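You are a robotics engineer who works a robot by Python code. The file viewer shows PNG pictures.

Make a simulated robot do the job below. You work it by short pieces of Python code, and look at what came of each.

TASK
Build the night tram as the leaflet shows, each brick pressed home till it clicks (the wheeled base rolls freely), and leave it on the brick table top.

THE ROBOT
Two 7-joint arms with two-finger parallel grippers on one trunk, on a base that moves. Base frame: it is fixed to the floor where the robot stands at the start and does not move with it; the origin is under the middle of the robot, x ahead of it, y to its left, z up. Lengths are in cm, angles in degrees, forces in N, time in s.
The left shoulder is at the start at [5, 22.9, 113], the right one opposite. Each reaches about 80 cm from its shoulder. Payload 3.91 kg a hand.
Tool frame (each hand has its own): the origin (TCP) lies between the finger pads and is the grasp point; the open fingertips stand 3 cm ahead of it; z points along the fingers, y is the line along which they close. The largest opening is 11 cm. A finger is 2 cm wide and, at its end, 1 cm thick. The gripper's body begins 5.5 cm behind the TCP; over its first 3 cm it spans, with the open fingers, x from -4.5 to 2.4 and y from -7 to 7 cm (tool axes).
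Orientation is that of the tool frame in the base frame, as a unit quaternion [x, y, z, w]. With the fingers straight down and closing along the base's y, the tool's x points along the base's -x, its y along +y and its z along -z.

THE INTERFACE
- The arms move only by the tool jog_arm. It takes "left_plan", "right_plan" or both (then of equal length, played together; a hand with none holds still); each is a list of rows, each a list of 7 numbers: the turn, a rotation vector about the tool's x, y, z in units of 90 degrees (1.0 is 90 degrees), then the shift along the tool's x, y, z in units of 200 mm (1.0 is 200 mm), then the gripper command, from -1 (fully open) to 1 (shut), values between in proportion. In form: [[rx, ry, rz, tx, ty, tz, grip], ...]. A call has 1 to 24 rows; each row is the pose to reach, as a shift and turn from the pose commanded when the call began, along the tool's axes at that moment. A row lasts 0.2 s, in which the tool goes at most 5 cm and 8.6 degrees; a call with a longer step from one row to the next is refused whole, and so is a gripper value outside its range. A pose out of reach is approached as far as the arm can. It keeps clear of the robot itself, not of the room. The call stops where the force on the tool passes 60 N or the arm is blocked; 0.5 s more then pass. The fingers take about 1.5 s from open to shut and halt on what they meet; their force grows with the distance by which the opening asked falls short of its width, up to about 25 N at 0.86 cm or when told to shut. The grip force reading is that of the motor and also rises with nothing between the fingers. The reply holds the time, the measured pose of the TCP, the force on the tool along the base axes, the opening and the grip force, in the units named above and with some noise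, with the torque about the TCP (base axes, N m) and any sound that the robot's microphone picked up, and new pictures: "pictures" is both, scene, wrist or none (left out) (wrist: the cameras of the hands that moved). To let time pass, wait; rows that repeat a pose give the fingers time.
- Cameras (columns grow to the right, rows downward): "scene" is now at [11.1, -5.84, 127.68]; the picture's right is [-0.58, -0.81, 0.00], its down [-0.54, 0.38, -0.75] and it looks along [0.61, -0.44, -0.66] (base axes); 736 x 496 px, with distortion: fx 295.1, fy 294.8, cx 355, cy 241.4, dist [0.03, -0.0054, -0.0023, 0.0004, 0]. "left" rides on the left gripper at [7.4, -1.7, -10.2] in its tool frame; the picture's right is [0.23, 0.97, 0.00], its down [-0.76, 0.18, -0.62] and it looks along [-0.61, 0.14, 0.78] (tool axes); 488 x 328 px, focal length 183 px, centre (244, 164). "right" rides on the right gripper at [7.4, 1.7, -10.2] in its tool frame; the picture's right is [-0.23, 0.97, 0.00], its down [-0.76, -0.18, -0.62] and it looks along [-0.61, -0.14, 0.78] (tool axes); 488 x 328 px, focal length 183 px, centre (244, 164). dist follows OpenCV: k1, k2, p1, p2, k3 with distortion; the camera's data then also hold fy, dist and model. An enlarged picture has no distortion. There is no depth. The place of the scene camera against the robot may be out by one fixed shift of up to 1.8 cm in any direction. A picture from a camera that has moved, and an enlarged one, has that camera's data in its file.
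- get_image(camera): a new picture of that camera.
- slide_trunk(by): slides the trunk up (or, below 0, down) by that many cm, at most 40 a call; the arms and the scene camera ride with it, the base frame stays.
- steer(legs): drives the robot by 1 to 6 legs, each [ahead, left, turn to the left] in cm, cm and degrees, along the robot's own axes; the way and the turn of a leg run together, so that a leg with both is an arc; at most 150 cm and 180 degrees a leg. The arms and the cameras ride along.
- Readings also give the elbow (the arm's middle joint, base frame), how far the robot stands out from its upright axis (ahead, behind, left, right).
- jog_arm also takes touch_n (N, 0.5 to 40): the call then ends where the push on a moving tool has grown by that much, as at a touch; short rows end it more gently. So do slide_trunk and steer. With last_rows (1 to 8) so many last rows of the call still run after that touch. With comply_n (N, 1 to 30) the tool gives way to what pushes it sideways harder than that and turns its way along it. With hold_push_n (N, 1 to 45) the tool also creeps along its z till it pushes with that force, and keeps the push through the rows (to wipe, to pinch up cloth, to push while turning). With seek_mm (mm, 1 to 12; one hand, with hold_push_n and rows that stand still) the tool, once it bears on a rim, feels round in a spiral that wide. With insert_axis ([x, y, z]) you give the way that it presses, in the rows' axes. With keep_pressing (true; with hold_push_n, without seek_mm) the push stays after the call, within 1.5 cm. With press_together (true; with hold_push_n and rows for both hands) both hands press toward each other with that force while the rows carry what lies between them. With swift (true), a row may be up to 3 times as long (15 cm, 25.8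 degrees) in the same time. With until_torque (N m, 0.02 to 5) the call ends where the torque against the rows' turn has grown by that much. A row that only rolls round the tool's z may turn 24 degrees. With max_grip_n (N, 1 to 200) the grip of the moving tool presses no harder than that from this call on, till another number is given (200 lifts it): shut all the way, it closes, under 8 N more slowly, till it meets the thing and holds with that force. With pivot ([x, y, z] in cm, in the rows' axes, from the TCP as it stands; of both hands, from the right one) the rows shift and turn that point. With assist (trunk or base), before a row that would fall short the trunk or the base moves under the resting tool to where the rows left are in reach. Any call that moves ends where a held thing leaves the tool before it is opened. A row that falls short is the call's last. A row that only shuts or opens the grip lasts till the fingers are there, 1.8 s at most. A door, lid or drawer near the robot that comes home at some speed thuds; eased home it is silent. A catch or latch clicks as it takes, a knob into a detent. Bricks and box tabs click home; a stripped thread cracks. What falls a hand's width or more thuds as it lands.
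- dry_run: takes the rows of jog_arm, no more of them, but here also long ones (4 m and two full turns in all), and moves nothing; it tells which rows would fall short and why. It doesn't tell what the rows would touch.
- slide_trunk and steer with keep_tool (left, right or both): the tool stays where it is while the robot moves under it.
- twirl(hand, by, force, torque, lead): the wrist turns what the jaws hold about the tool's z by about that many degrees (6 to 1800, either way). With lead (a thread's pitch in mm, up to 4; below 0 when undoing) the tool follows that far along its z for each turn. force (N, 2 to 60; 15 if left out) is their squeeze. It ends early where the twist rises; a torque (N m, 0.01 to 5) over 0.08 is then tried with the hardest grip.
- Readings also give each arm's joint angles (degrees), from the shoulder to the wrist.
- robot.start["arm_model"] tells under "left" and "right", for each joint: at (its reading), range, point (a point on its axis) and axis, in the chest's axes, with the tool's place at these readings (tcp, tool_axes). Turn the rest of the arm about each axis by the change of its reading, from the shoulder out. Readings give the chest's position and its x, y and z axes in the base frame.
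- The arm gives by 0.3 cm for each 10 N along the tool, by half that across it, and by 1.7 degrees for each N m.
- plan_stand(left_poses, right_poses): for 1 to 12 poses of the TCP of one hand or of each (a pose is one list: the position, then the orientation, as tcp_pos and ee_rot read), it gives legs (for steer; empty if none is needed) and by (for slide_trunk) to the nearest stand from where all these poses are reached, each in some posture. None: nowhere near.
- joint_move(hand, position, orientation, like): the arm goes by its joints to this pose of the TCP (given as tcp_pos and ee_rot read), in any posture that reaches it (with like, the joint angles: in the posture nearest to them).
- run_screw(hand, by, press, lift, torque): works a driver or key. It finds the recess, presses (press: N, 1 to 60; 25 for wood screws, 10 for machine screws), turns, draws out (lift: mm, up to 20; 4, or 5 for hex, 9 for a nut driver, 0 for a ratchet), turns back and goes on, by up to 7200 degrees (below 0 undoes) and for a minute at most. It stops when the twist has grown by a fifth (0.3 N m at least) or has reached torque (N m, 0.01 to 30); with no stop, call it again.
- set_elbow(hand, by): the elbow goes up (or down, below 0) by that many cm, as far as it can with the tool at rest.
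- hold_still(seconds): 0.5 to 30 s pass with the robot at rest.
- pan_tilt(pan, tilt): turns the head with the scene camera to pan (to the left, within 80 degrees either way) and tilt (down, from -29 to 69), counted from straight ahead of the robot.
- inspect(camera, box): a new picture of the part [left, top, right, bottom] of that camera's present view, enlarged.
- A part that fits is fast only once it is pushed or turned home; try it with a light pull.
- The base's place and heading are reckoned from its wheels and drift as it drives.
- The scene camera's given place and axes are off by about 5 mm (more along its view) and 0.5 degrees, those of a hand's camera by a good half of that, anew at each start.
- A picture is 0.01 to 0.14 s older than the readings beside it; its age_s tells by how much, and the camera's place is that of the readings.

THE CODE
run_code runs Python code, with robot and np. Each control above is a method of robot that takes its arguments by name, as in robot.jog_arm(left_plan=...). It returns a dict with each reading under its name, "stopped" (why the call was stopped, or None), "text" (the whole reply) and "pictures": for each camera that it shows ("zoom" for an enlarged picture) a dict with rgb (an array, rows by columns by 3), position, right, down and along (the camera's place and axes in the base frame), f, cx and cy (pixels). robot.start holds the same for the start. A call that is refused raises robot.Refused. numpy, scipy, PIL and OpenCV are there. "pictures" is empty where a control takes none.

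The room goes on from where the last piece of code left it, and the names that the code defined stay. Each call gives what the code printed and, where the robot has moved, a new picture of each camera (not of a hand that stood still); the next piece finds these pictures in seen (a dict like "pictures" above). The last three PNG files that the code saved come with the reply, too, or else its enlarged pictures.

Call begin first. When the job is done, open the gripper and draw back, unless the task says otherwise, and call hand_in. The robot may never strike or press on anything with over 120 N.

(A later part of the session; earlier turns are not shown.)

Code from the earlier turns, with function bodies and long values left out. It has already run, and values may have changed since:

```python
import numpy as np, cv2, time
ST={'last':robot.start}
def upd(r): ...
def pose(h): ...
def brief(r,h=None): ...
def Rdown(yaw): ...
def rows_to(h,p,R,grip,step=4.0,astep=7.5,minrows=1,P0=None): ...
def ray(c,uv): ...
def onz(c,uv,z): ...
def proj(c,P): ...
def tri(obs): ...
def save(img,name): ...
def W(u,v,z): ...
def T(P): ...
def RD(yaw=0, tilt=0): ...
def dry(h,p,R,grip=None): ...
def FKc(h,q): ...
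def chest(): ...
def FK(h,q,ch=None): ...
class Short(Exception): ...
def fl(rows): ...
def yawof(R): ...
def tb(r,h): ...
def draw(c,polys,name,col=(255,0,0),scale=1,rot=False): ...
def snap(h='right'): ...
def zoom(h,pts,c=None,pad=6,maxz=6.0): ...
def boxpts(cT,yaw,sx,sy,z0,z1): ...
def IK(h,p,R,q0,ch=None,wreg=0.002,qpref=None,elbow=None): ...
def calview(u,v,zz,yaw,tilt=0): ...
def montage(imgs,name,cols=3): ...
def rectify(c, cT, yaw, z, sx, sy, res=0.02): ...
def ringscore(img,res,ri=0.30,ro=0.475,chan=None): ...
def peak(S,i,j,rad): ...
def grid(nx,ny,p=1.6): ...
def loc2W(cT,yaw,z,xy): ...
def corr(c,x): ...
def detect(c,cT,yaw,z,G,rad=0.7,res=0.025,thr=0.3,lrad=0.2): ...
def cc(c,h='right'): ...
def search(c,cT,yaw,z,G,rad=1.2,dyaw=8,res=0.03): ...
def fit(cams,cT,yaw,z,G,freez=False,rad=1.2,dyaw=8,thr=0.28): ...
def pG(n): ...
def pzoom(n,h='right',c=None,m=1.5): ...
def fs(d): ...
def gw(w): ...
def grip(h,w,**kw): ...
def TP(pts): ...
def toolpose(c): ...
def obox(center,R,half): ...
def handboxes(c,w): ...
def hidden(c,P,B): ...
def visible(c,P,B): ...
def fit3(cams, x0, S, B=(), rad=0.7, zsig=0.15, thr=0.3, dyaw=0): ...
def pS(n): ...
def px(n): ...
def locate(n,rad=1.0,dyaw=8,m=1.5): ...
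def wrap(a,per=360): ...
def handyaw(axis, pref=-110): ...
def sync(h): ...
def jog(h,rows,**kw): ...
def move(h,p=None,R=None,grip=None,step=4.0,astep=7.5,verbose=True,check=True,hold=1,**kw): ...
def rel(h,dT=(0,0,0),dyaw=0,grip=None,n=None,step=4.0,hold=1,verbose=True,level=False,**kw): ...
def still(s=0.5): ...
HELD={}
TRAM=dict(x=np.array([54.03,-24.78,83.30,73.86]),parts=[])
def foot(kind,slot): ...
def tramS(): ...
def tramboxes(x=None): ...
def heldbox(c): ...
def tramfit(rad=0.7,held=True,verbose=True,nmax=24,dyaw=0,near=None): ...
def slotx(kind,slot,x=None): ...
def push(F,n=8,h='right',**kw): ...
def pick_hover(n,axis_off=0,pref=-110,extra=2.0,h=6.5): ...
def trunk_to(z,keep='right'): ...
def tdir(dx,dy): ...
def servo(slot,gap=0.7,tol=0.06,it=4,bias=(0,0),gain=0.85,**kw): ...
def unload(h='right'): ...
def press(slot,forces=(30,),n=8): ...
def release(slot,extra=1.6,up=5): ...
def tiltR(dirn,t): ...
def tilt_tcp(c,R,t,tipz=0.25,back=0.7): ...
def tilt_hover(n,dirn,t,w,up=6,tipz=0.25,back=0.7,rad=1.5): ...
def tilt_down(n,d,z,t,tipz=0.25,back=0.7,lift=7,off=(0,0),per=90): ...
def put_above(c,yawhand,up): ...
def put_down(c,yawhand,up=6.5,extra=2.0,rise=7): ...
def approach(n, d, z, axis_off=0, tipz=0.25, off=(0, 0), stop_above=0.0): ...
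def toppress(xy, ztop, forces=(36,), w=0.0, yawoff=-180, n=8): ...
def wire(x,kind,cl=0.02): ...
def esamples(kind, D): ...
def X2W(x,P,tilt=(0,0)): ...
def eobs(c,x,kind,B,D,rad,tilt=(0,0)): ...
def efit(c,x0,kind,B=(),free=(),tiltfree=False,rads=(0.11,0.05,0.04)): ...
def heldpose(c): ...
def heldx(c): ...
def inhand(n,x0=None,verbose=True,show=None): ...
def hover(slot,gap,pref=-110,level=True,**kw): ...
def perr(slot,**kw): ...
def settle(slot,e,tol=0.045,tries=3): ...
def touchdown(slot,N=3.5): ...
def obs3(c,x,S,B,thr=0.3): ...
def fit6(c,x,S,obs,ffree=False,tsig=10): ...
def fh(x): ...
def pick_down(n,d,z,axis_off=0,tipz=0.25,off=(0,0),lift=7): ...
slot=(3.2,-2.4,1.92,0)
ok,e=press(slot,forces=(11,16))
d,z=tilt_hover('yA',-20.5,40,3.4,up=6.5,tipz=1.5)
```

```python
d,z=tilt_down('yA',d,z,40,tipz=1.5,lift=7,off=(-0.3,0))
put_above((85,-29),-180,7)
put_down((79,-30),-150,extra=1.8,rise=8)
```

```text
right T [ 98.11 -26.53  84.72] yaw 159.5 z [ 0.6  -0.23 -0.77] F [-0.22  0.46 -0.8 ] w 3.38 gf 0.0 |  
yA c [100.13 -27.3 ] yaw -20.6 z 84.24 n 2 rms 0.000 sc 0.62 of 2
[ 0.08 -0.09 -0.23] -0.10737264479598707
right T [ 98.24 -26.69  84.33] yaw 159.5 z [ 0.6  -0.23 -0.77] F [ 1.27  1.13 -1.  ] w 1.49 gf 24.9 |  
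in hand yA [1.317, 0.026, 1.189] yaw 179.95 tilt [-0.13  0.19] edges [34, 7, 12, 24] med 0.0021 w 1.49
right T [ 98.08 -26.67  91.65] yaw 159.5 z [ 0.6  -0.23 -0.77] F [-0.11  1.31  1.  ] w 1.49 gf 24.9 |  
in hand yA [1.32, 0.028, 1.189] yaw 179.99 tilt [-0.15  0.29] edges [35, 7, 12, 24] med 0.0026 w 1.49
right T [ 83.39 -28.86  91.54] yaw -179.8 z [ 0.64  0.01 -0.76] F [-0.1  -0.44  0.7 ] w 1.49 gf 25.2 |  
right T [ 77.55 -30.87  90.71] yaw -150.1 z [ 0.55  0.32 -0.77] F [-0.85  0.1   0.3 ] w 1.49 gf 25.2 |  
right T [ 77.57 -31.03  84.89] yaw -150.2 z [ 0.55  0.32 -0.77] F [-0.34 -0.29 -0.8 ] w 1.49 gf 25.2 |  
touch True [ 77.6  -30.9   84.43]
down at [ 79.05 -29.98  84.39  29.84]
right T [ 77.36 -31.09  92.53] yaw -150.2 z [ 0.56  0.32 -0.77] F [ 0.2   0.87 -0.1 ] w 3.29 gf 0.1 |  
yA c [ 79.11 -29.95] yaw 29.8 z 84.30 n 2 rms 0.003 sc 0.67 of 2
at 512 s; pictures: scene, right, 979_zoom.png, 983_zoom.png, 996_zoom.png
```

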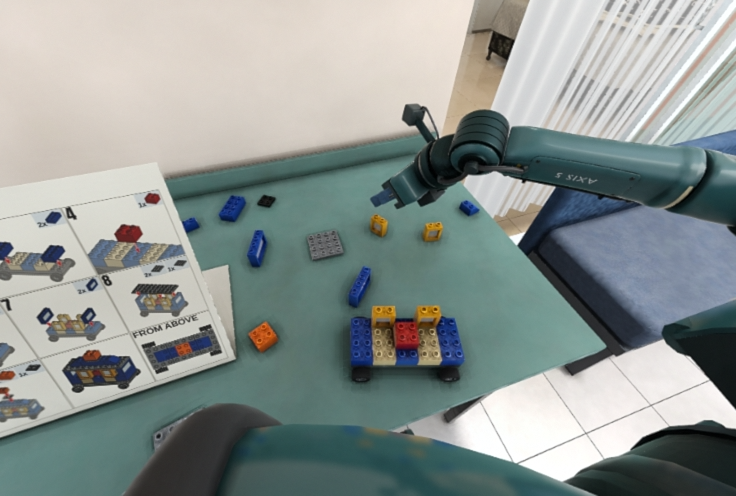

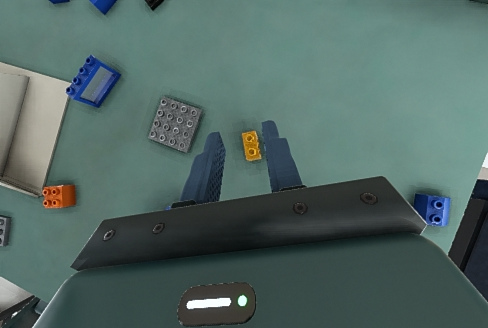

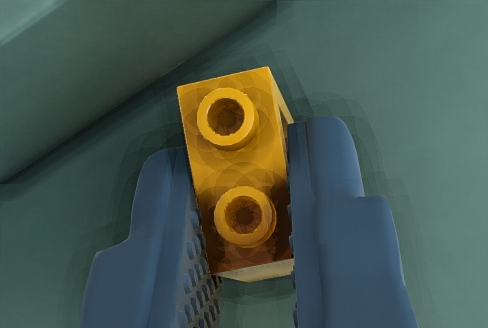

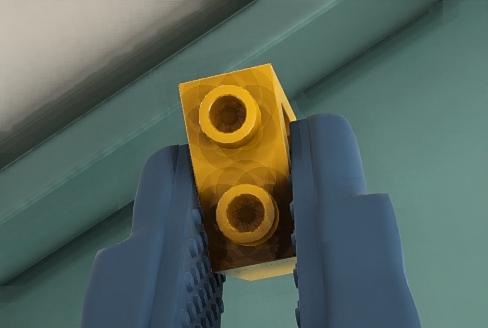

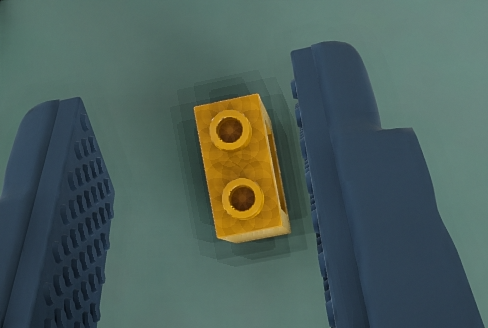

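```python
move('right',W(76,-31,95),RD(-140))
trunk_to(120)
d,z=pick_hover('yA',axis_off=90,pref=-130,h=6.5)
d,z=pick_down('yA',d,z,axis_off=90,tipz=1.7,lift=11)
move('right',W(66,-24,96),RD(-107))
trunk_to(127.5)
slot=(3.2,2.4,1.92,0)
hover(slot,5.6); still(); print(ST['last']['right_joint angles'])
servo(slot,gap=2.6,bias=(0.2,0.15),tol=0.2); servo(slot,bias=(0.2,0.15),tol=0.35); servo(slot,tol=0.05,it=3)
e=touchdown(slot); e=settle(slot,e,tries=5)
```

```text
right T [ 76.1  -31.13  94.96] yaw -139.8 z [-0.    0.01 -1.  ] F [ 1.21 -0.73 -0.7 ] w 3.29 gf 0.0 |  
trunk 119.53 None
right T [ 79.   -29.9   90.53] yaw -150.0 z [-0. -0. -1.] F [ 0.53 -0.08 -0.8 ] w 3.61 gf 0.1 |  
yA c [ 79.17 -29.97] yaw 29.9 z 84.34 n 2 rms 0.003 sc 0.67 of 2
[72.8, 38.5, -82.1, 84.3, -103.3, 86.0, 15.9]
yA c [ 79.24 -29.95] yaw 29.8 z 84.30 n 2 rms 0.001 sc 0.60 of 2
[-0.    0.19 -0.35] -0.3973508740524494
right T [ 79.22 -30.03  84.78] yaw -150.4 z [-0.   -0.01 -1.  ] F [0.51 0.02 0.7 ] w 1.48 gf 25.0 |  
in hand yA [-0.056, 0.032, 0.325] yaw 179.75 tilt [0.   0.27] edges [18, 19, 15, 23] med 0.0024 w 1.48
in hand yA [-0.058, 0.031, 0.332] yaw 179.79 tilt [-0.07  0.3 ] edges [20, 18, 16, 23] med 0.0026 w 1.48
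right T [ 66.08 -23.87  95.7 ] yaw -106.8 z [-0. -0. -1.] F [-0.19 -0.05  0.4 ] w 1.48 gf 25.1 |  
trunk 127.06 None
right T [ 52.61 -20.52  95.33] yaw -106.6 z [ 0.01  0.01 -1.  ] F [ 0.24 -0.15  0.3 ] w 1.48 gf 25.1 |  
[61.9, 40.9, -93.8, 136.5, -121.5, 90.1, 23.0]
tram [53.83, -24.38, 83.22, 72.84] n 19/19 rms 0.007 med 0.008 sc 0.67
   target - held [-0.05, -0.132, -5.734, -0.418] lean [-0.35 -0.25]
tram [53.88, -24.45, 83.25, 72.78] n 13/14 rms 0.007 med 0.005 sc 0.66
   target - held [-0.097, -0.094, -2.498, -0.012] lean [-0.34 -0.28]
tram [53.95, -24.51, 83.22, 72.71] n 14/14 rms 0.006 med 0.007 sc 0.76
   target - held [0.09, -0.328, -2.61, 0.006] lean [-0.37 -0.26]
tram [53.95, -24.51, 83.22, 72.7] n 14/14 rms 0.006 med 0.006 sc 0.76
   target - held [0.09, -0.327, -2.61, 0.001] lean [-0.37 -0.26]
tram [53.98, -24.49, 83.25, 72.69] n 14/14 rms 0.007 med 0.008 sc 0.75
   target - held [0.136, -0.151, -0.627, -0.03] lean [-0.34 -0.23]
tram [53.98, -24.49, 83.25, 72.68] n 15/15 rms 0.008 med 0.009 sc 0.72
   target - held [0.133, -0.149, -0.625, -0.036] lean [-0.34 -0.23]
tram [53.84, -24.54, 83.24, 72.66] n 14/15 rms 0.007 med 0.010 sc 0.71
   target - held [0.027, 0.039, -0.632, 0.008] lean [-0.36 -0.22]
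touch: True
tram [53.97, -24.55, 83.31, 72.72] n 14/13 rms 0.007 med 0.008 sc 0.75
   target - held [-0.014, -0.043, -0.453, -0.05] lean [-0.44 -0.27]
at 537 s; pictures: scene, right, left, a.png
```

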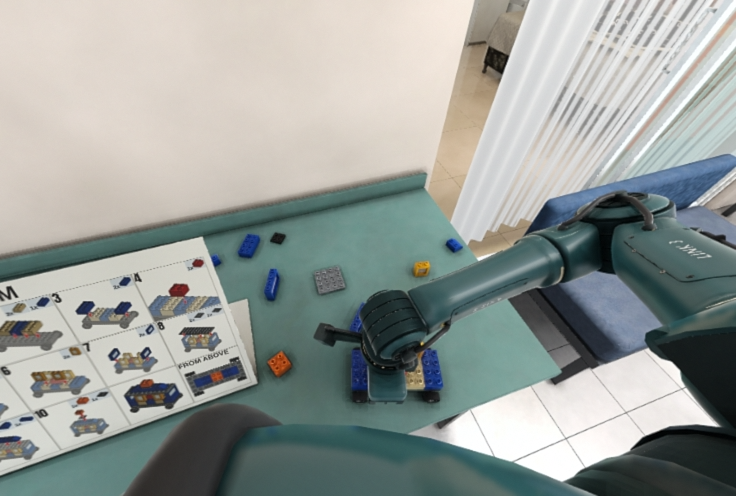

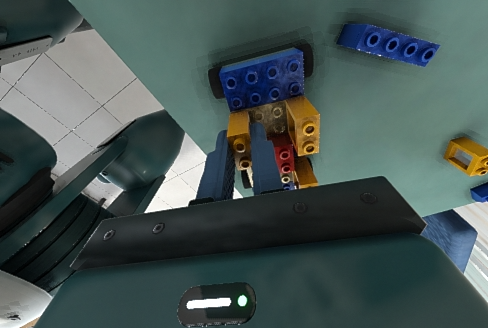

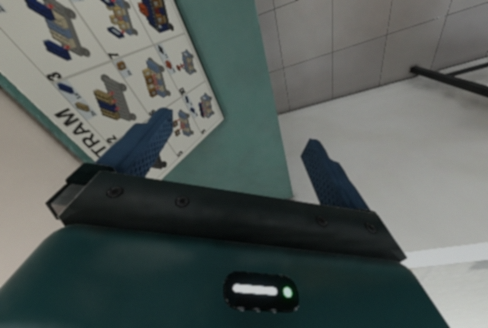

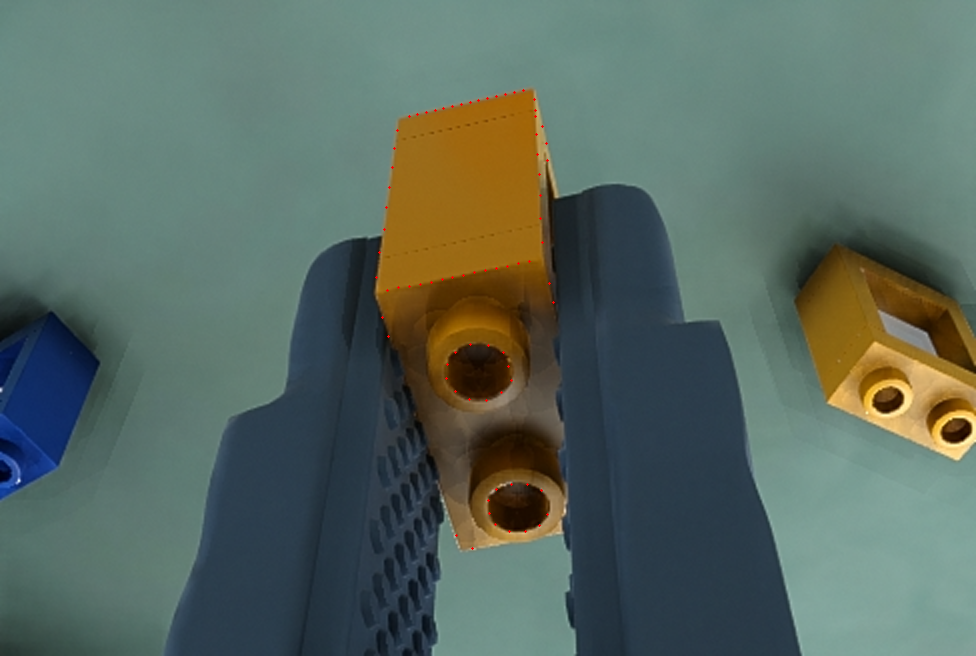

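```python
r=push(5,n=5); e=perr(slot)
```

```text
right T [ 52.53 -20.52  90.12] yaw -107.1 z [ 0.01  0.01 -1.  ] F [ 0.53 -0.08  5.5 ] w 1.47 gf 25.2 |  
tram [53.87, -24.32, 83.2, 72.59] n 14/13 rms 0.007 med 0.007 sc 0.73
   target - held [-0.015, 0.008, -0.308, -0.088] lean [-0.51 -0.31]
at 538 s; pictures: scene, 1050_zoom.png
```

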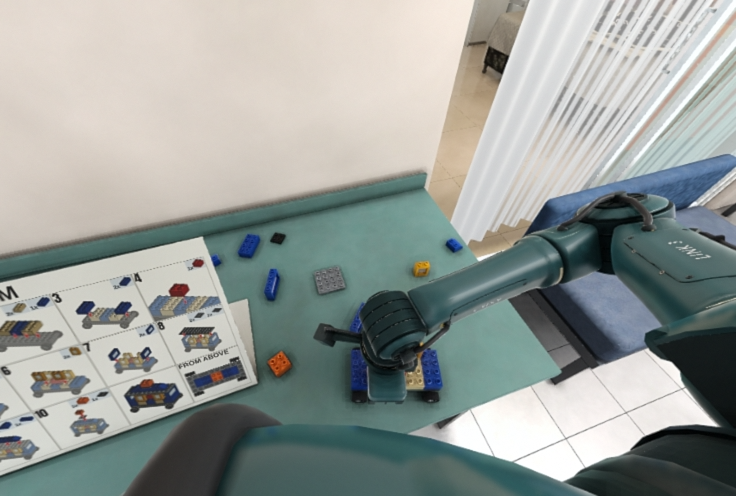

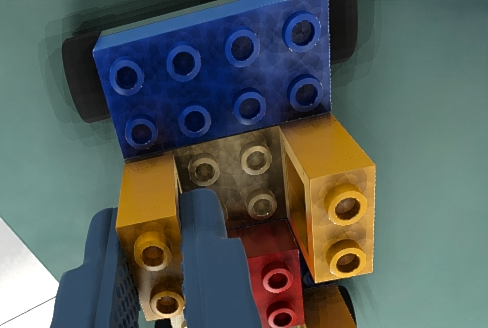

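```python
def press(slot,forces=(30,),n=8):
    nm=HELD['n']; clicked=False
    for F in forces:
        r=push(F,n); clicked|='click' in r['text']
        if clicked: break
    unload()
    keep=dict(HELD); e=perr(slot)
    if abs(e[2])>0.1: inhand(nm); e=perr(slot)
    return clicked,e
def seat(slot,tries=5,light=5):
    e=touchdown(slot)
    for i in range(tries):
        if np.hypot(e[0],e[1])<0.075 and abs(e[3])<0.8:
            if e[2]>-0.36: return e
            r=push(light,n=5); e=perr(slot)
            if e[2]>-0.36 and np.hypot(e[0],e[1])<0.075: return e
            unload()
        rel('right',(0,0,0.45),n=1,hold=1,verbose=False)
        e=perr(slot,verbose=False)
        rel('right',(e[0]*0.9,e[1]*0.9,0),e[3]*0.5 if abs(e[3])>0.3 else 0,n=1,hold=2,verbose=False)
        r=rel('right',(0,0,-0.9),n=12,touch_n=3.5,verbose=False); print('touch:',bool(r['stopped']))
        e=perr(slot)
    raise Exception('not seated')
ok,e=press(slot,forces=(11,16))
assert ok and abs(e[2])<0.12
release(slot,extra=1.0,up=5)
move('right',W(66,-28,96),RD(-107))
d,z=pick_hover('yB',axis_off=90,pref=-110,h=6.5)
d,z=pick_down('yB',d,z,axis_off=90,tipz=1.7,lift=11)
move('right',W(62,-28,96),RD(-107))
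slot=(-3.2,2.4,1.92,0)
hover(slot,5.4); still(); print(ST['last']['right_joint angles'])
servo(slot,gap=2.6,bias=(-0.2,0.15),tol=0.2); servo(slot,bias=(-0.2,0.15),tol=0.35); servo(slot,tol=0.05,it=3)
e=seat(slot)
```

```text
right T [ 52.5  -20.66  89.81] yaw -107.1 z [ 0.01  0.01 -1.  ] F [-0.51  0.39 10.8 ] w 1.47 gf 24.7 |  heard: click
unloaded F [-0.1, 0.9, 4.2] [ 52.51 -20.65  89.81]
tram [53.98, -24.4, 83.3, 72.71] n 14/12 rms 0.007 med 0.008 sc 0.75
   target - held [-0.015, 0.007, -0.044, -0.088] lean [-0.27 -0.21]
right T [ 52.58 -20.66  94.7 ] yaw -107.1 z [ 0.01  0.   -1.  ] F [ 0.19  0.05 -0.3 ] w 2.42 gf 0.1 |  
tram [53.98, -24.44, 83.4, 72.75] n 22/22 rms 0.009 med 0.010 sc 0.62
right T [ 66.04 -28.07  96.19] yaw -107.1 z [-0. -0. -1.] F [-0.02  0.51 -0.1 ] w 2.42 gf 0.1 |  
right T [ 74.26 -39.58  90.69] yaw -100.4 z [ 0. -0. -1.] F [-0.36  0.22 -1.  ] w 3.54 gf 0.1 |  
yB c [ 74.12 -40.01] yaw 79.5 z 84.35 n 2 rms 0.003 sc 0.64 of 2
[66.3, 53.2, -88.8, 88.9, -104.4, 72.3, -41.5]
yB c [ 74.04 -39.93] yaw 79.9 z 84.38 n 2 rms 0.002 sc 0.58 of 2
[ 0.14  0.13 -0.2 ] -0.03271971076412683
right T [ 74.19 -40.02  84.77] yaw -100.4 z [ 0. -0. -1.] F [-0.88 -0.63  0.3 ] w 1.44 gf 24.7 |  
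in hand yB [0.015, 0.022, 0.332] yaw 179.72 tilt [0.27 0.23] edges [19, 20, 14, 22] med 0.0030 w 1.44
in hand yB [0.008, 0.024, 0.345] yaw 179.69 tilt [0.38 0.14] edges [19, 20, 16, 22] med 0.0031 w 1.43
right T [ 61.83 -28.08  95.95] yaw -107.0 z [ 0. -0. -1.] F [0.58 0.14 0.  ] w 1.43 gf 25.5 |  
right T [ 50.62 -27.38  95.45] yaw -107.0 z [ 0.  0. -1.] F [-0.17 -0.56 -0.2 ] w 1.43 gf 25.2 |  
[61.5, 57.5, -96.1, 143.7, -123.6, 85.0, 15.6]
tram [53.95, -24.51, 83.23, 72.62] n 24/25 rms 0.013 med 0.008 sc 0.60
   target - held [0.062, 0.424, -5.622, -0.028] lean [ 0.13 -0.15]
tram [53.78, -24.4, 83.26, 72.72] n 19/19 rms 0.019 med 0.015 sc 0.61
   target - held [0.166, -0.216, -2.439, -0.039] lean [ 0.24 -0.17]
tram [53.89, -24.56, 83.28, 72.67] n 20/18 rms 0.017 med 0.012 sc 0.59
   target - held [0.179, 0.083, -2.605, -0.026] lean [ 0.15 -0.17]
tram [53.9, -24.56, 83.27, 72.71] n 18/18 rms 0.020 med 0.013 sc 0.61
   target - held [0.183, 0.083, -2.611, 0.015] lean [ 0.15 -0.17]
tram [53.93, -24.46, 83.23, 72.77] n 18/18 rms 0.027 med 0.016 sc 0.60
   target - held [0.18, 0.099, -0.783, -0.006] lean [ 0.3  -0.18]
tram [53.93, -24.46, 83.22, 72.81] n 18/18 rms 0.021 med 0.019 sc 0.61
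   target - held [0.182, 0.096, -0.785, 0.033] lean [ 0.3  -0.18]
tram [53.87, -24.47, 83.36, 72.8] n 17/17 rms 0.018 med 0.015 sc 0.59
   target - held [0.051, 0.027, -0.762, 0.052] lean [ 0.23 -0.11]
tram [53.9, -24.42, 83.25, 72.72] n 16/18 rms 0.022 med 0.011 sc 0.60
   target - held [-0.013, -0.06, -0.594, 0.007] lean [ 0.02 -0.15]
tram [54.03, -24.43, 83.32, 72.78] n 17/16 rms 0.021 med 0.015 sc 0.58
   target - held [0.028, 0.032, -0.707, 0.015] lean [ 0.22 -0.19]
touch: True
tram [53.87, -24.51, 83.32, 72.74] n 15/18 rms 0.020 med 0.015 sc 0.61
   target - held [0.006, 0.009, -0.303, 0.049] lean [ 0.19 -0.05]
at 567 s; pictures: scene, right, a.png
```

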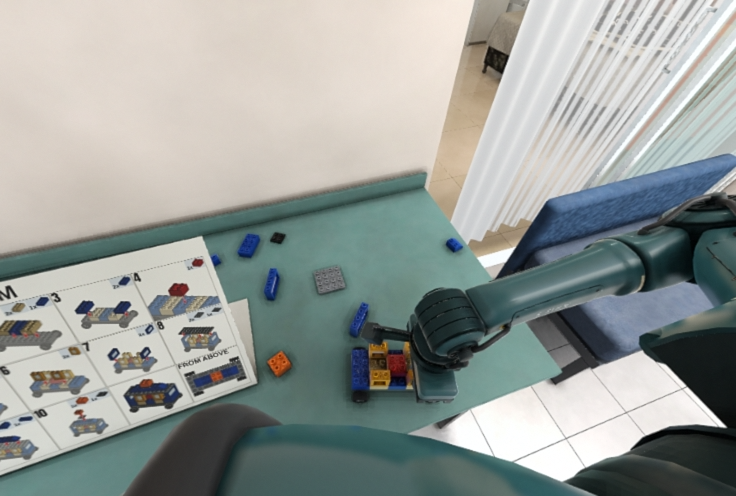

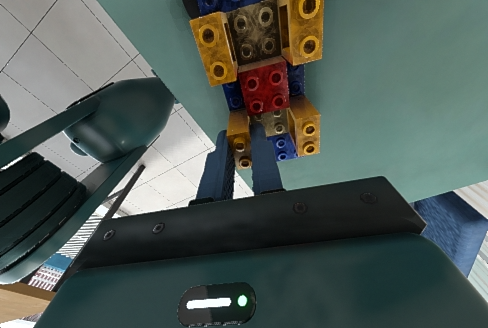

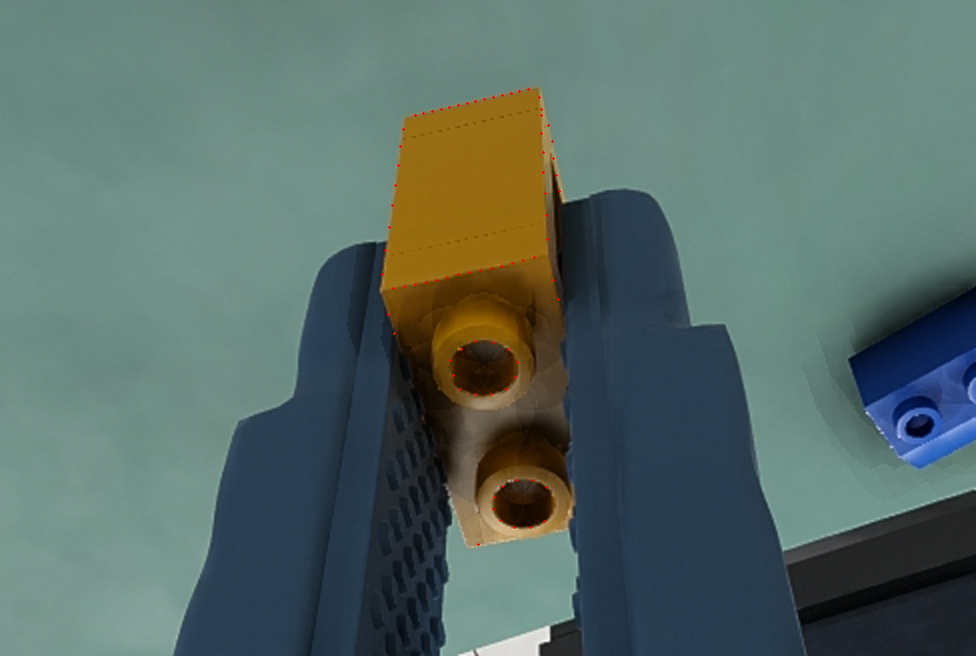

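```python
ok,e=press(slot,forces=(11,16))
assert ok and abs(e[2])<0.12
release(slot,extra=1.0,up=4)
move('right',W(62,-44,98),RD(-110))
z=zoom('scene',boxpts(TRAM['x'][:2]-[1.4,-0.7],TRAM['x'][3],18,10,80,91))
```

```text
right T [ 50.77 -26.84  89.77] yaw -106.9 z [ 0. -0. -1.] F [-0.36  0.22 10.2 ] w 1.43 gf 25.6 |  heard: click
unloaded F [0.2, -1.3, -0.7] [ 50.57 -27.08  89.81]
tram [53.89, -24.66, 83.25, 72.73] n 17/16 rms 0.034 med 0.019 sc 0.59
   target - held [0.005, 0.006, -0.034, -0.054] lean [ 0.23 -0.11]
right T [ 50.44 -26.85  93.73] yaw -107.0 z [ 0.  0. -1.] F [ 0.32  0.8  -0.7 ] w 2.45 gf 0.0 |  
tram [53.85, -24.68, 83.34, 72.78] n 22/21 rms 0.015 med 0.009 sc 0.59
right T [ 62.26 -44.08  98.16] yaw -110.0 z [ 0.01  0.   -1.  ] F [-0.71 -0.48 -0.4 ] w 2.45 gf 0.0 |
at 575 s; pictures: scene, right, 1119_zoom.png, 1124_zoom.png, 1128_zoom.png
```

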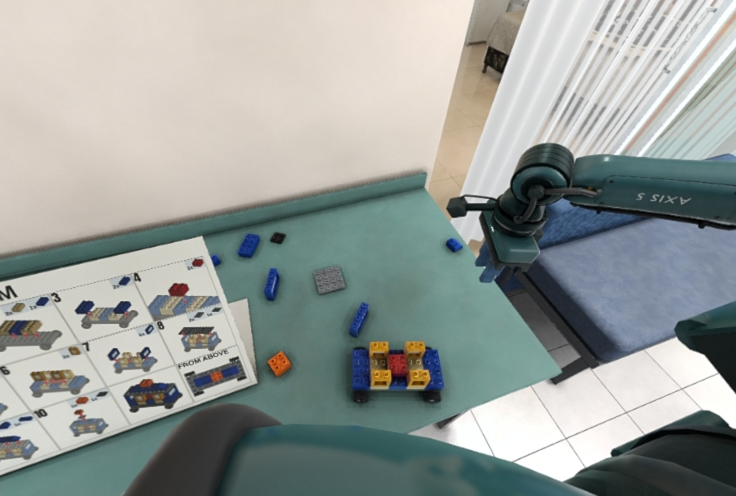

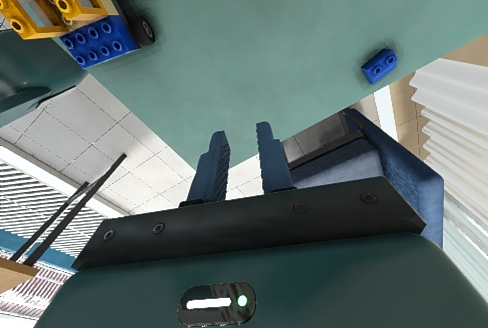

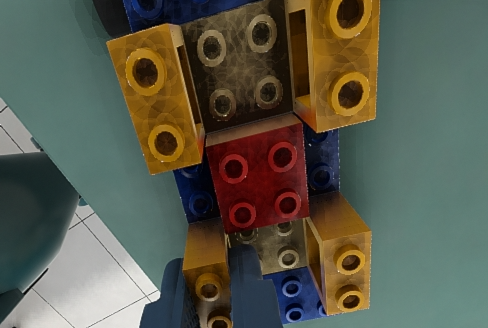

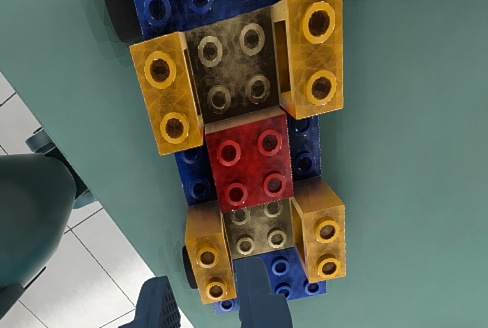

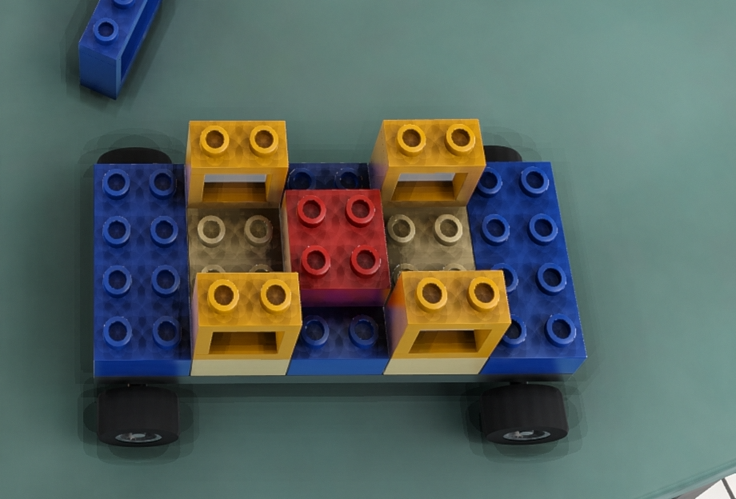

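```python
move('right',W(68,-28,97),RD(-180))
d,z=pick_hover('bwB',axis_off=90,pref=-200,h=9.5)
d,z=pick_down('bwB',d,z,axis_off=90,tipz=1.9,lift=11)
slot=(7.2,0,1.92,90)
move('right',W(60,-17,96),RD(-197))
hover(slot,5.2,pref=-197); still(); print(ST['last']['right_joint angles'])
e=perr(slot)
```

```text
right T [ 67.92 -28.26  96.83] yaw 179.8 z [-0. -0. -1.] F [0.49 0.53 0.1 ] w 2.45 gf 0.0 |  
right T [ 66.29 -21.9   93.63] yaw 137.1 z [ 0.  0. -1.] F [0.51 0.02 0.1 ] w 3.57 gf 0.0 |  
bwB c [ 66.06 -21.6 ] yaw -42.2 z 84.29 n 4 rms 0.001 sc 0.67 of 4
[62.1, 38.4, -83.9, 109.9, -114.2, 86.6, 114.0]
bwB c [ 66.08 -21.66] yaw -42.4 z 84.38 n 4 rms 0.004 sc 0.65 of 4
[ 0.2  -0.15 -0.38] 0.13237094984273767
right T [ 66.08 -21.61  84.9 ] yaw 137.6 z [-0.  0. -1.] F [ 0.41 -0.    0.4 ] w 1.47 gf 24.9 |  
in hand bwB [-0.09, 0.019, 0.606] yaw 179.54 tilt [-0.04  0.07] edges [23, 18, 15, 41] med 0.0067 w 1.47
in hand bwB [-0.079, 0.022, 0.598] yaw 179.59 tilt [-0.01  0.29] edges [23, 16, 16, 40] med 0.0038 w 1.47
right T [ 60.06 -16.98  96.08] yaw 163.1 z [ 0.  0. -1.] F [ 0.58 -0.27  0.8 ] w 1.47 gf 25.0 |  
right T [ 55.99 -17.94  95.16] yaw 163.0 z [ 0.01 -0.   -1.  ] F [ 0.18  0.97 -0.5 ] w 1.47 gf 24.9 |  
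[62.1, 34.7, -90.3, 127.9, -118.3, 91.3, 110.1]
tram [53.84, -24.6, 83.32, 72.62] n 22/23 rms 0.013 med 0.014 sc 0.60
   target - held [0.073, 0.092, -5.214, 0.022] lean [-0.18 -0.02]
at 591 s; pictures: scene, right, a.png
```

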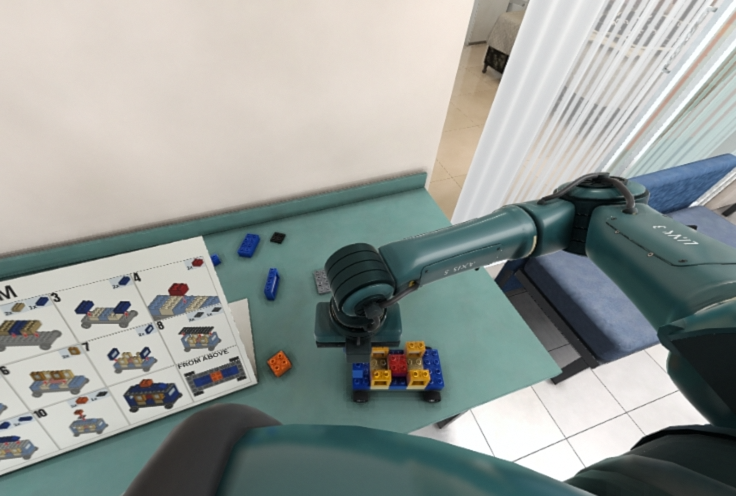

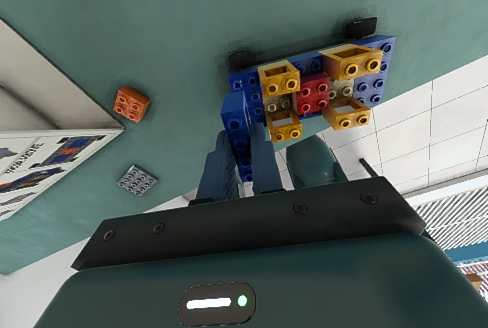

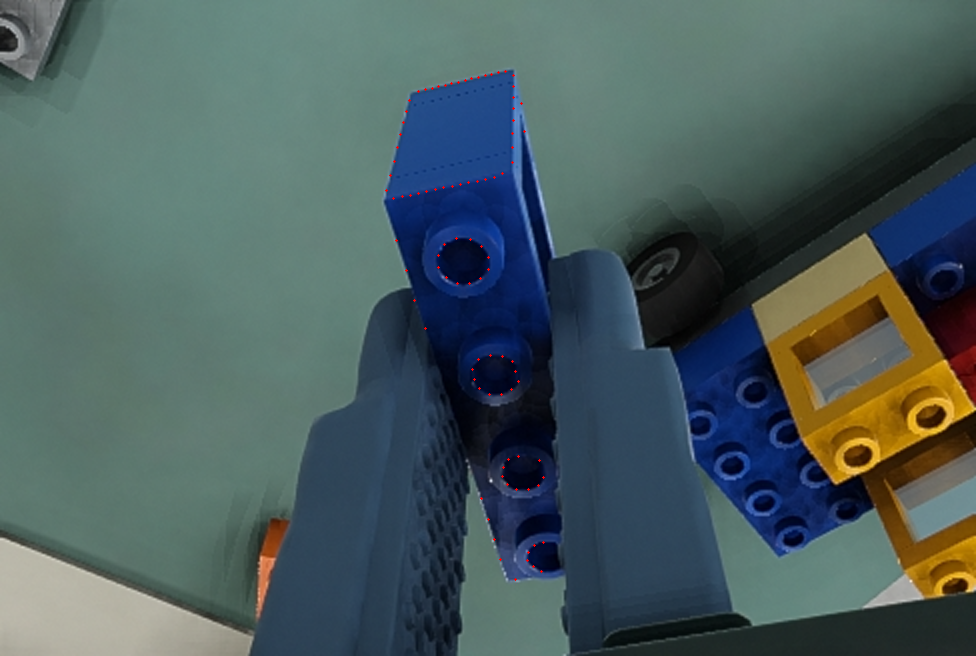

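```python
servo(slot,gap=1.5,tol=0.2); servo(slot,tol=0.05,it=3)
e=seat(slot)
r=push(10,n=6); e=perr(slot)
```

```text
tram [53.84, -24.6, 83.32, 72.61] n 22/22 rms 0.014 med 0.015 sc 0.61
   target - held [0.076, 0.092, -5.217, 0.007] lean [-0.18 -0.02]
tram [54.01, -24.7, 83.27, 72.63] n 21/21 rms 0.018 med 0.014 sc 0.59
   target - held [0.087, -0.148, -1.486, -0.036] lean [-0.21  0.14]
tram [54.01, -24.7, 83.27, 72.63] n 21/21 rms 0.016 med 0.017 sc 0.59
   target - held [0.088, -0.148, -1.488, -0.036] lean [-0.21  0.14]
tram [53.87, -24.61, 83.34, 72.55] n 20/21 rms 0.024 med 0.018 sc 0.58
   target - held [-0.11, 0.075, -0.727, -0.065] lean [-0.19  0.06]
tram [53.74, -24.63, 83.28, 72.58] n 21/21 rms 0.017 med 0.019 sc 0.59
   target - held [-0.044, -0.053, -0.706, -0.041] lean [-0.16  0.17]
tram [53.78, -24.59, 83.3, 72.53] n 20/21 rms 0.024 med 0.019 sc 0.58
   target - held [-0.0, 0.038, -0.707, -0.086] lean [-0.11  0.1 ]
touch: True
tram [53.88, -24.61, 83.21, 72.52] n 20/20 rms 0.025 med 0.022 sc 0.58
   target - held [0.056, 0.014, -0.272, -0.085] lean [-0.13  0.08]
right T [ 56.14 -17.58  90.11] yaw 163.0 z [ 0.01  0.   -1.  ] F [ 0.27 -0.24  9.8 ] w 1.46 gf 24.9 |  
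tram [53.87, -24.58, 83.27, 72.53] n 20/21 rms 0.018 med 0.021 sc 0.59
   target - held [0.044, 0.012, -0.134, -0.072] lean [-0.26 -0.06]
at 599 s; pictures: scene, right, 1174_zoom.png, 1177_zoom.png, 1180_zoom.png
```

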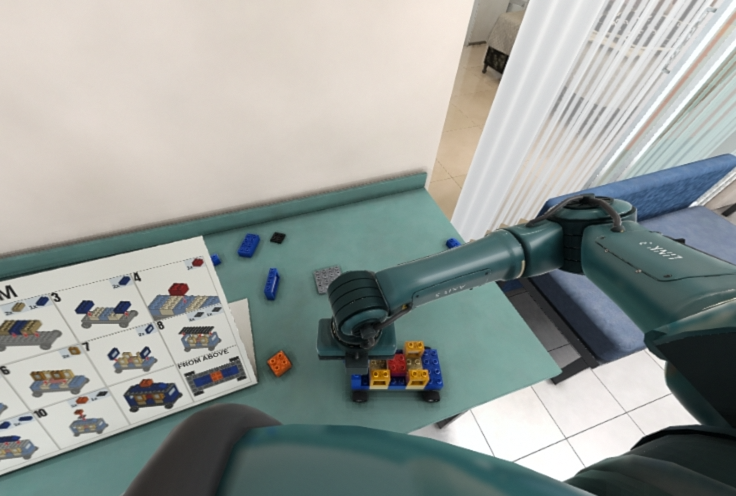

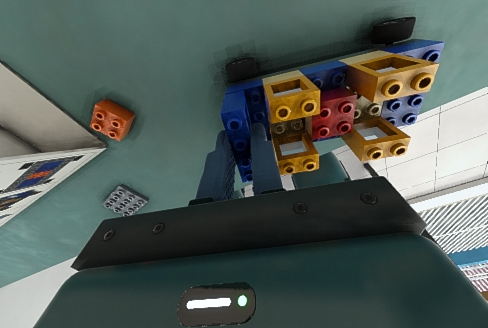

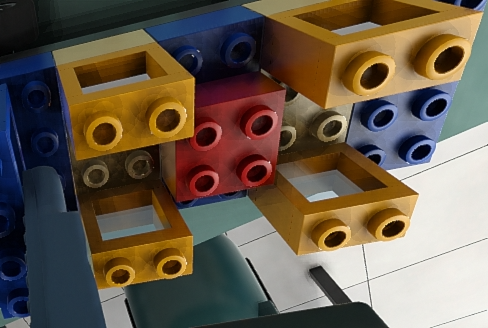

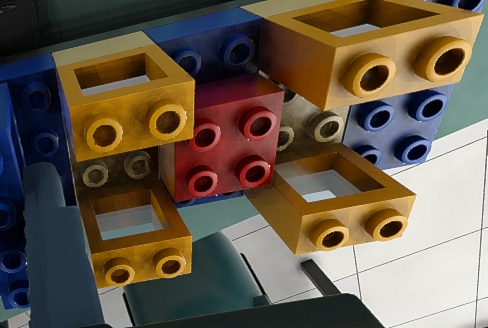

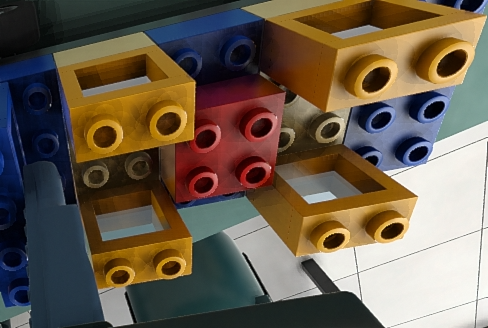

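```python
ok,e=press(slot,forces=(15,20))
if ok and abs(e[2])<0.12: release(slot,extra=1.0,up=5)
```

```text
right T [ 56.23 -17.59  90.04] yaw 163.2 z [ 0.01  0.   -1.  ] F [ 0.48 -0.29 13.9 ] w 1.46 gf 24.8 |  heard: click
unloaded F [-1.1, 0.8, -0.7] [ 56.2  -17.71  90.13]
tram [53.87, -24.57, 83.25, 72.56] n 20/21 rms 0.021 med 0.024 sc 0.58
   target - held [0.033, 0.013, 0.048, -0.056] lean [-0.08  0.  ]
right T [ 56.08 -17.81  94.86] yaw 163.1 z [ 0.01  0.   -1.  ] F [-0.05  0.19 -0.4 ] w 2.43 gf 0.1 |  
tram [53.97, -24.51, 83.22, 72.59] n 25/25 rms 0.013 med 0.012 sc 0.62
at 606 s; pictures: scene, right, 1186_zoom.png, 1191_zoom.png
```

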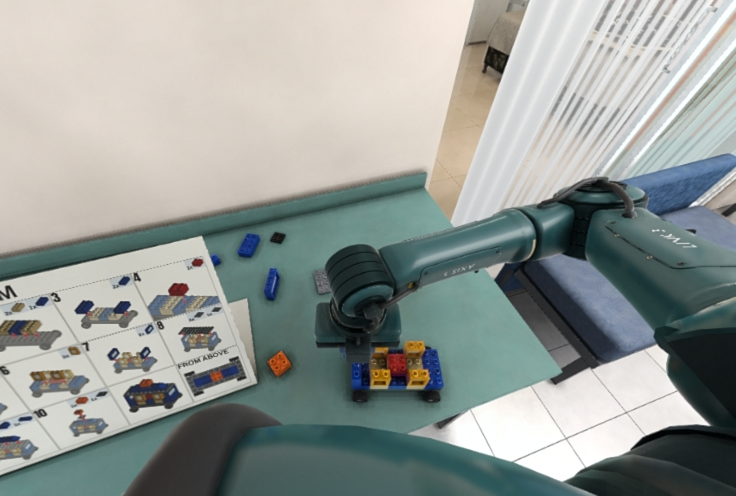

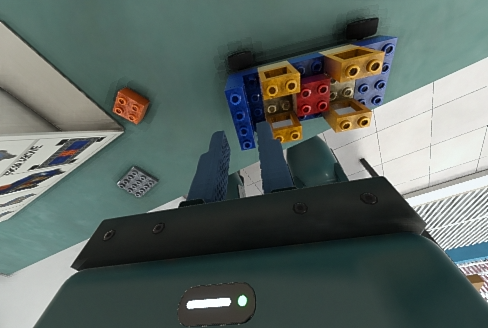

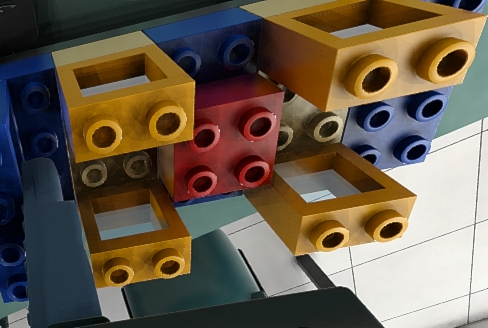

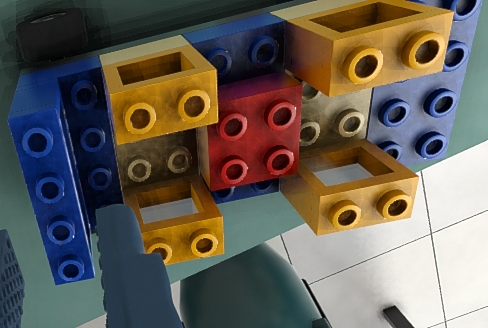

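```python
move('right',W(66,-20,104),RD(-197))
r=move('right',W(72,-14,114),RD(-245)); still(); print(r['right_joint angles'])
L1=cc(snap())
r=move('right',W(84,-14,112),tiltR(-45+0,0) if False else RD(-250)); still(); print(r['right_joint angles'])
L2=cc(snap())
a=cc(robot.inspect(camera='right',box=[100,20,400,200])['pictures']['zoom'])
save(cv2.resize(L1['rgb'],None,fx=2,fy=2,interpolation=cv2.INTER_CUBIC),'a.png'); save(cv2.resize(L2['rgb'],None,fx=2,fy=2,interpolation=cv2.INTER_CUBIC),'b.png')
```

```text
right T [ 65.91 -19.91 103.93] yaw 163.0 z [ 0.  0. -1.] F [-0.12  0.07 -0.2 ] w 2.43 gf 0.1 |  
right T [ 72.1  -13.96 113.95] yaw 114.7 z [-0. -0. -1.] F [ 0.12 -0.07 -0.1 ] w 2.43 gf 0.1 |  
[89.8, 21.8, -79.4, 94.9, -89.2, 100.8, 138.6]
right T [ 83.74 -14.28 112.  ] yaw 110.3 z [-0. -0. -1.] F [ 0.32 -0.03 -0.3 ] w 2.43 gf 0.1 |  
[90.1, 10.4, -81.9, 60.0, -94.0, 97.3, 119.1]
at 612 s; pictures: scene, right, a.png, b.png
```

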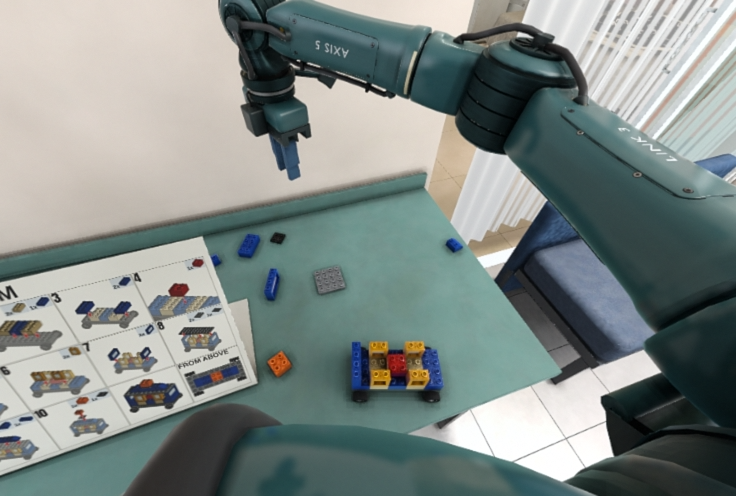

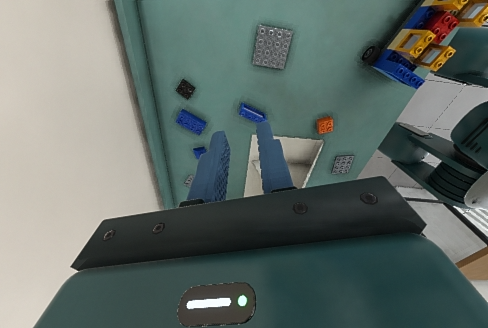

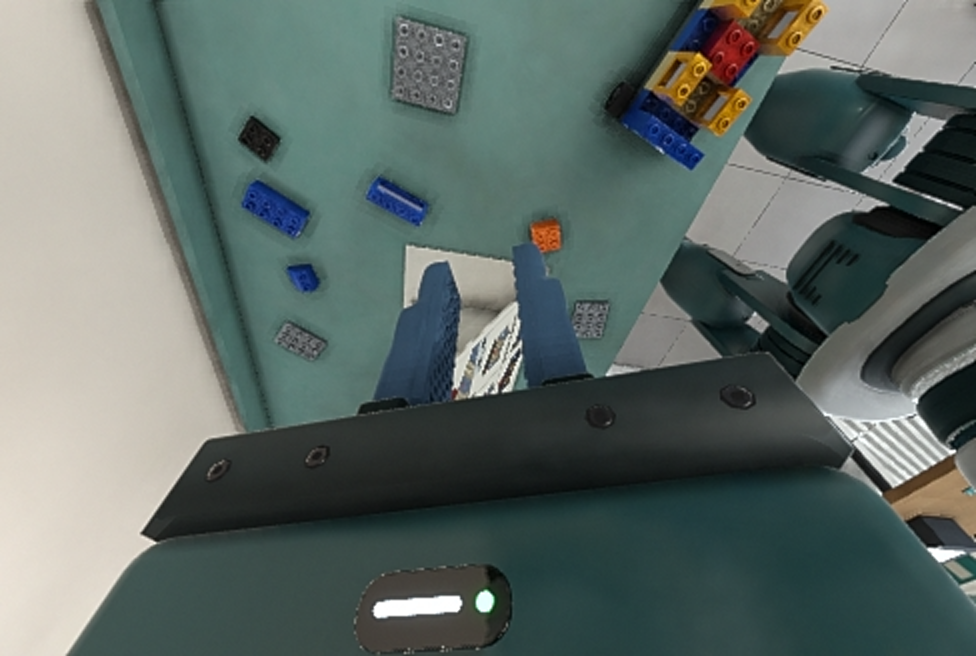

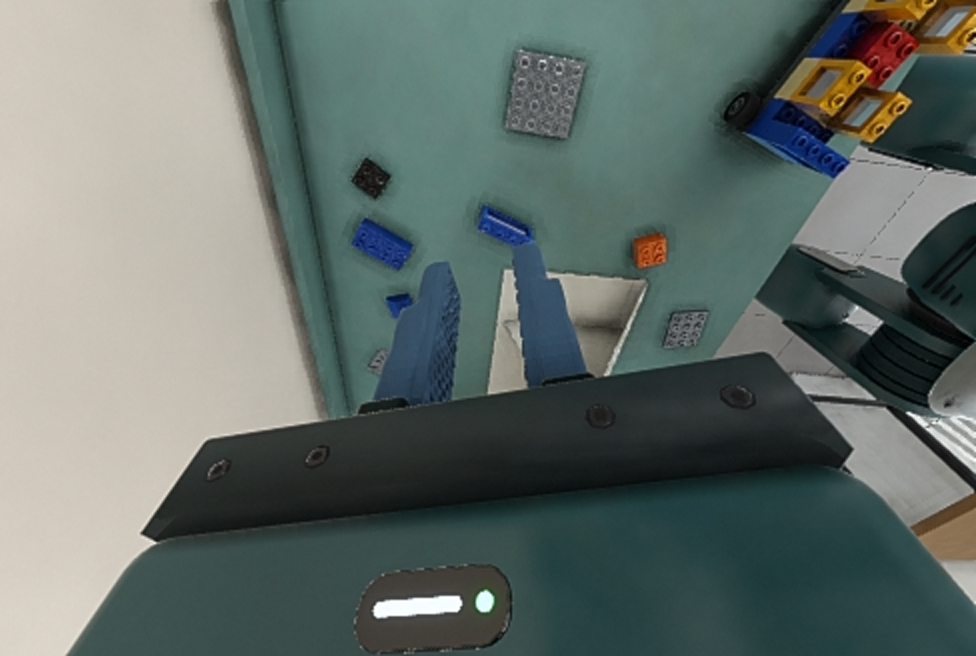

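```python
P=T(onz(L1,(150,170),81.04)); print('g34b',P, 'slope2',T(onz(L1,(151,138),81.5)))
q=[T(onz(L1,(u/2,v/2),80.6)) for u,v in [(286,320),(326,345),(315,361),(275,338)]]; print(q)
P2=T(onz(L2,(686/2,329/2),81.04)); print('g34a',P2,[T(onz(L2,(u/2,v/2),80.6)) for u,v in [(671,311),(709,311),(695,345),(664,349)]])
print('stand',[T(onz(L2,(u/2,v/2),80.3)) for u,v in [(502,269),(648,279),(488,394)]])
r=move('right',W(84,-13,114),RD(-250,25),grip=-1); still(); L3=cc(snap())
r=move('right',W(68,-13,116),RD(-262,25)); still(); L4=cc(snap()); print(r['right_joint angles'])
save(cv2.resize(L3['rgb'],None,fx=2,fy=2,interpolation=cv2.INTER_CUBIC),'a.png'); save(cv2.resize(L4['rgb'],None,fx=2,fy=2,interpolation=cv2.INTER_CUBIC),'b.png')
```

```text
g34b [94.23 19.82 81.04] slope2 [92.51  7.68 81.5 ]
[array([96.05, 16.59, 80.6 ]), array([90.57, 20.51, 80.6 ]), array([92.55, 24.44, 80.6 ]), array([98.18, 20.58, 80.6 ])]
g34a [52.17  7.42 81.04] [array([55.41,  4.91, 80.6 ]), array([50.1 ,  4.26, 80.6 ]), array([49.04, 10.53, 80.6 ]), array([53.37, 11.87, 80.6 ])]
stand [array([79.95,  1.35, 80.3 ]), array([60.5 ,  0.48, 80.3 ]), array([78.77, 25.66, 80.3 ])]
right T [ 84.01 -12.96 113.99] yaw 110.0 z [-0.14  0.39 -0.91] F [-0.02  0.51 -0.6 ] w 11.0 gf 0.0 |  
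right T [ 67.95 -13.   115.97] yaw 98.0 z [-0.06  0.42 -0.9 ] F [ 0.36 -0.22  0.6 ] w 11.0 gf 0.1 |  
[81.5, 33.8, -68.3, 108.4, -81.3, 85.2, 156.4]
at 616 s; pictures: scene, right, a.png, b.png
```

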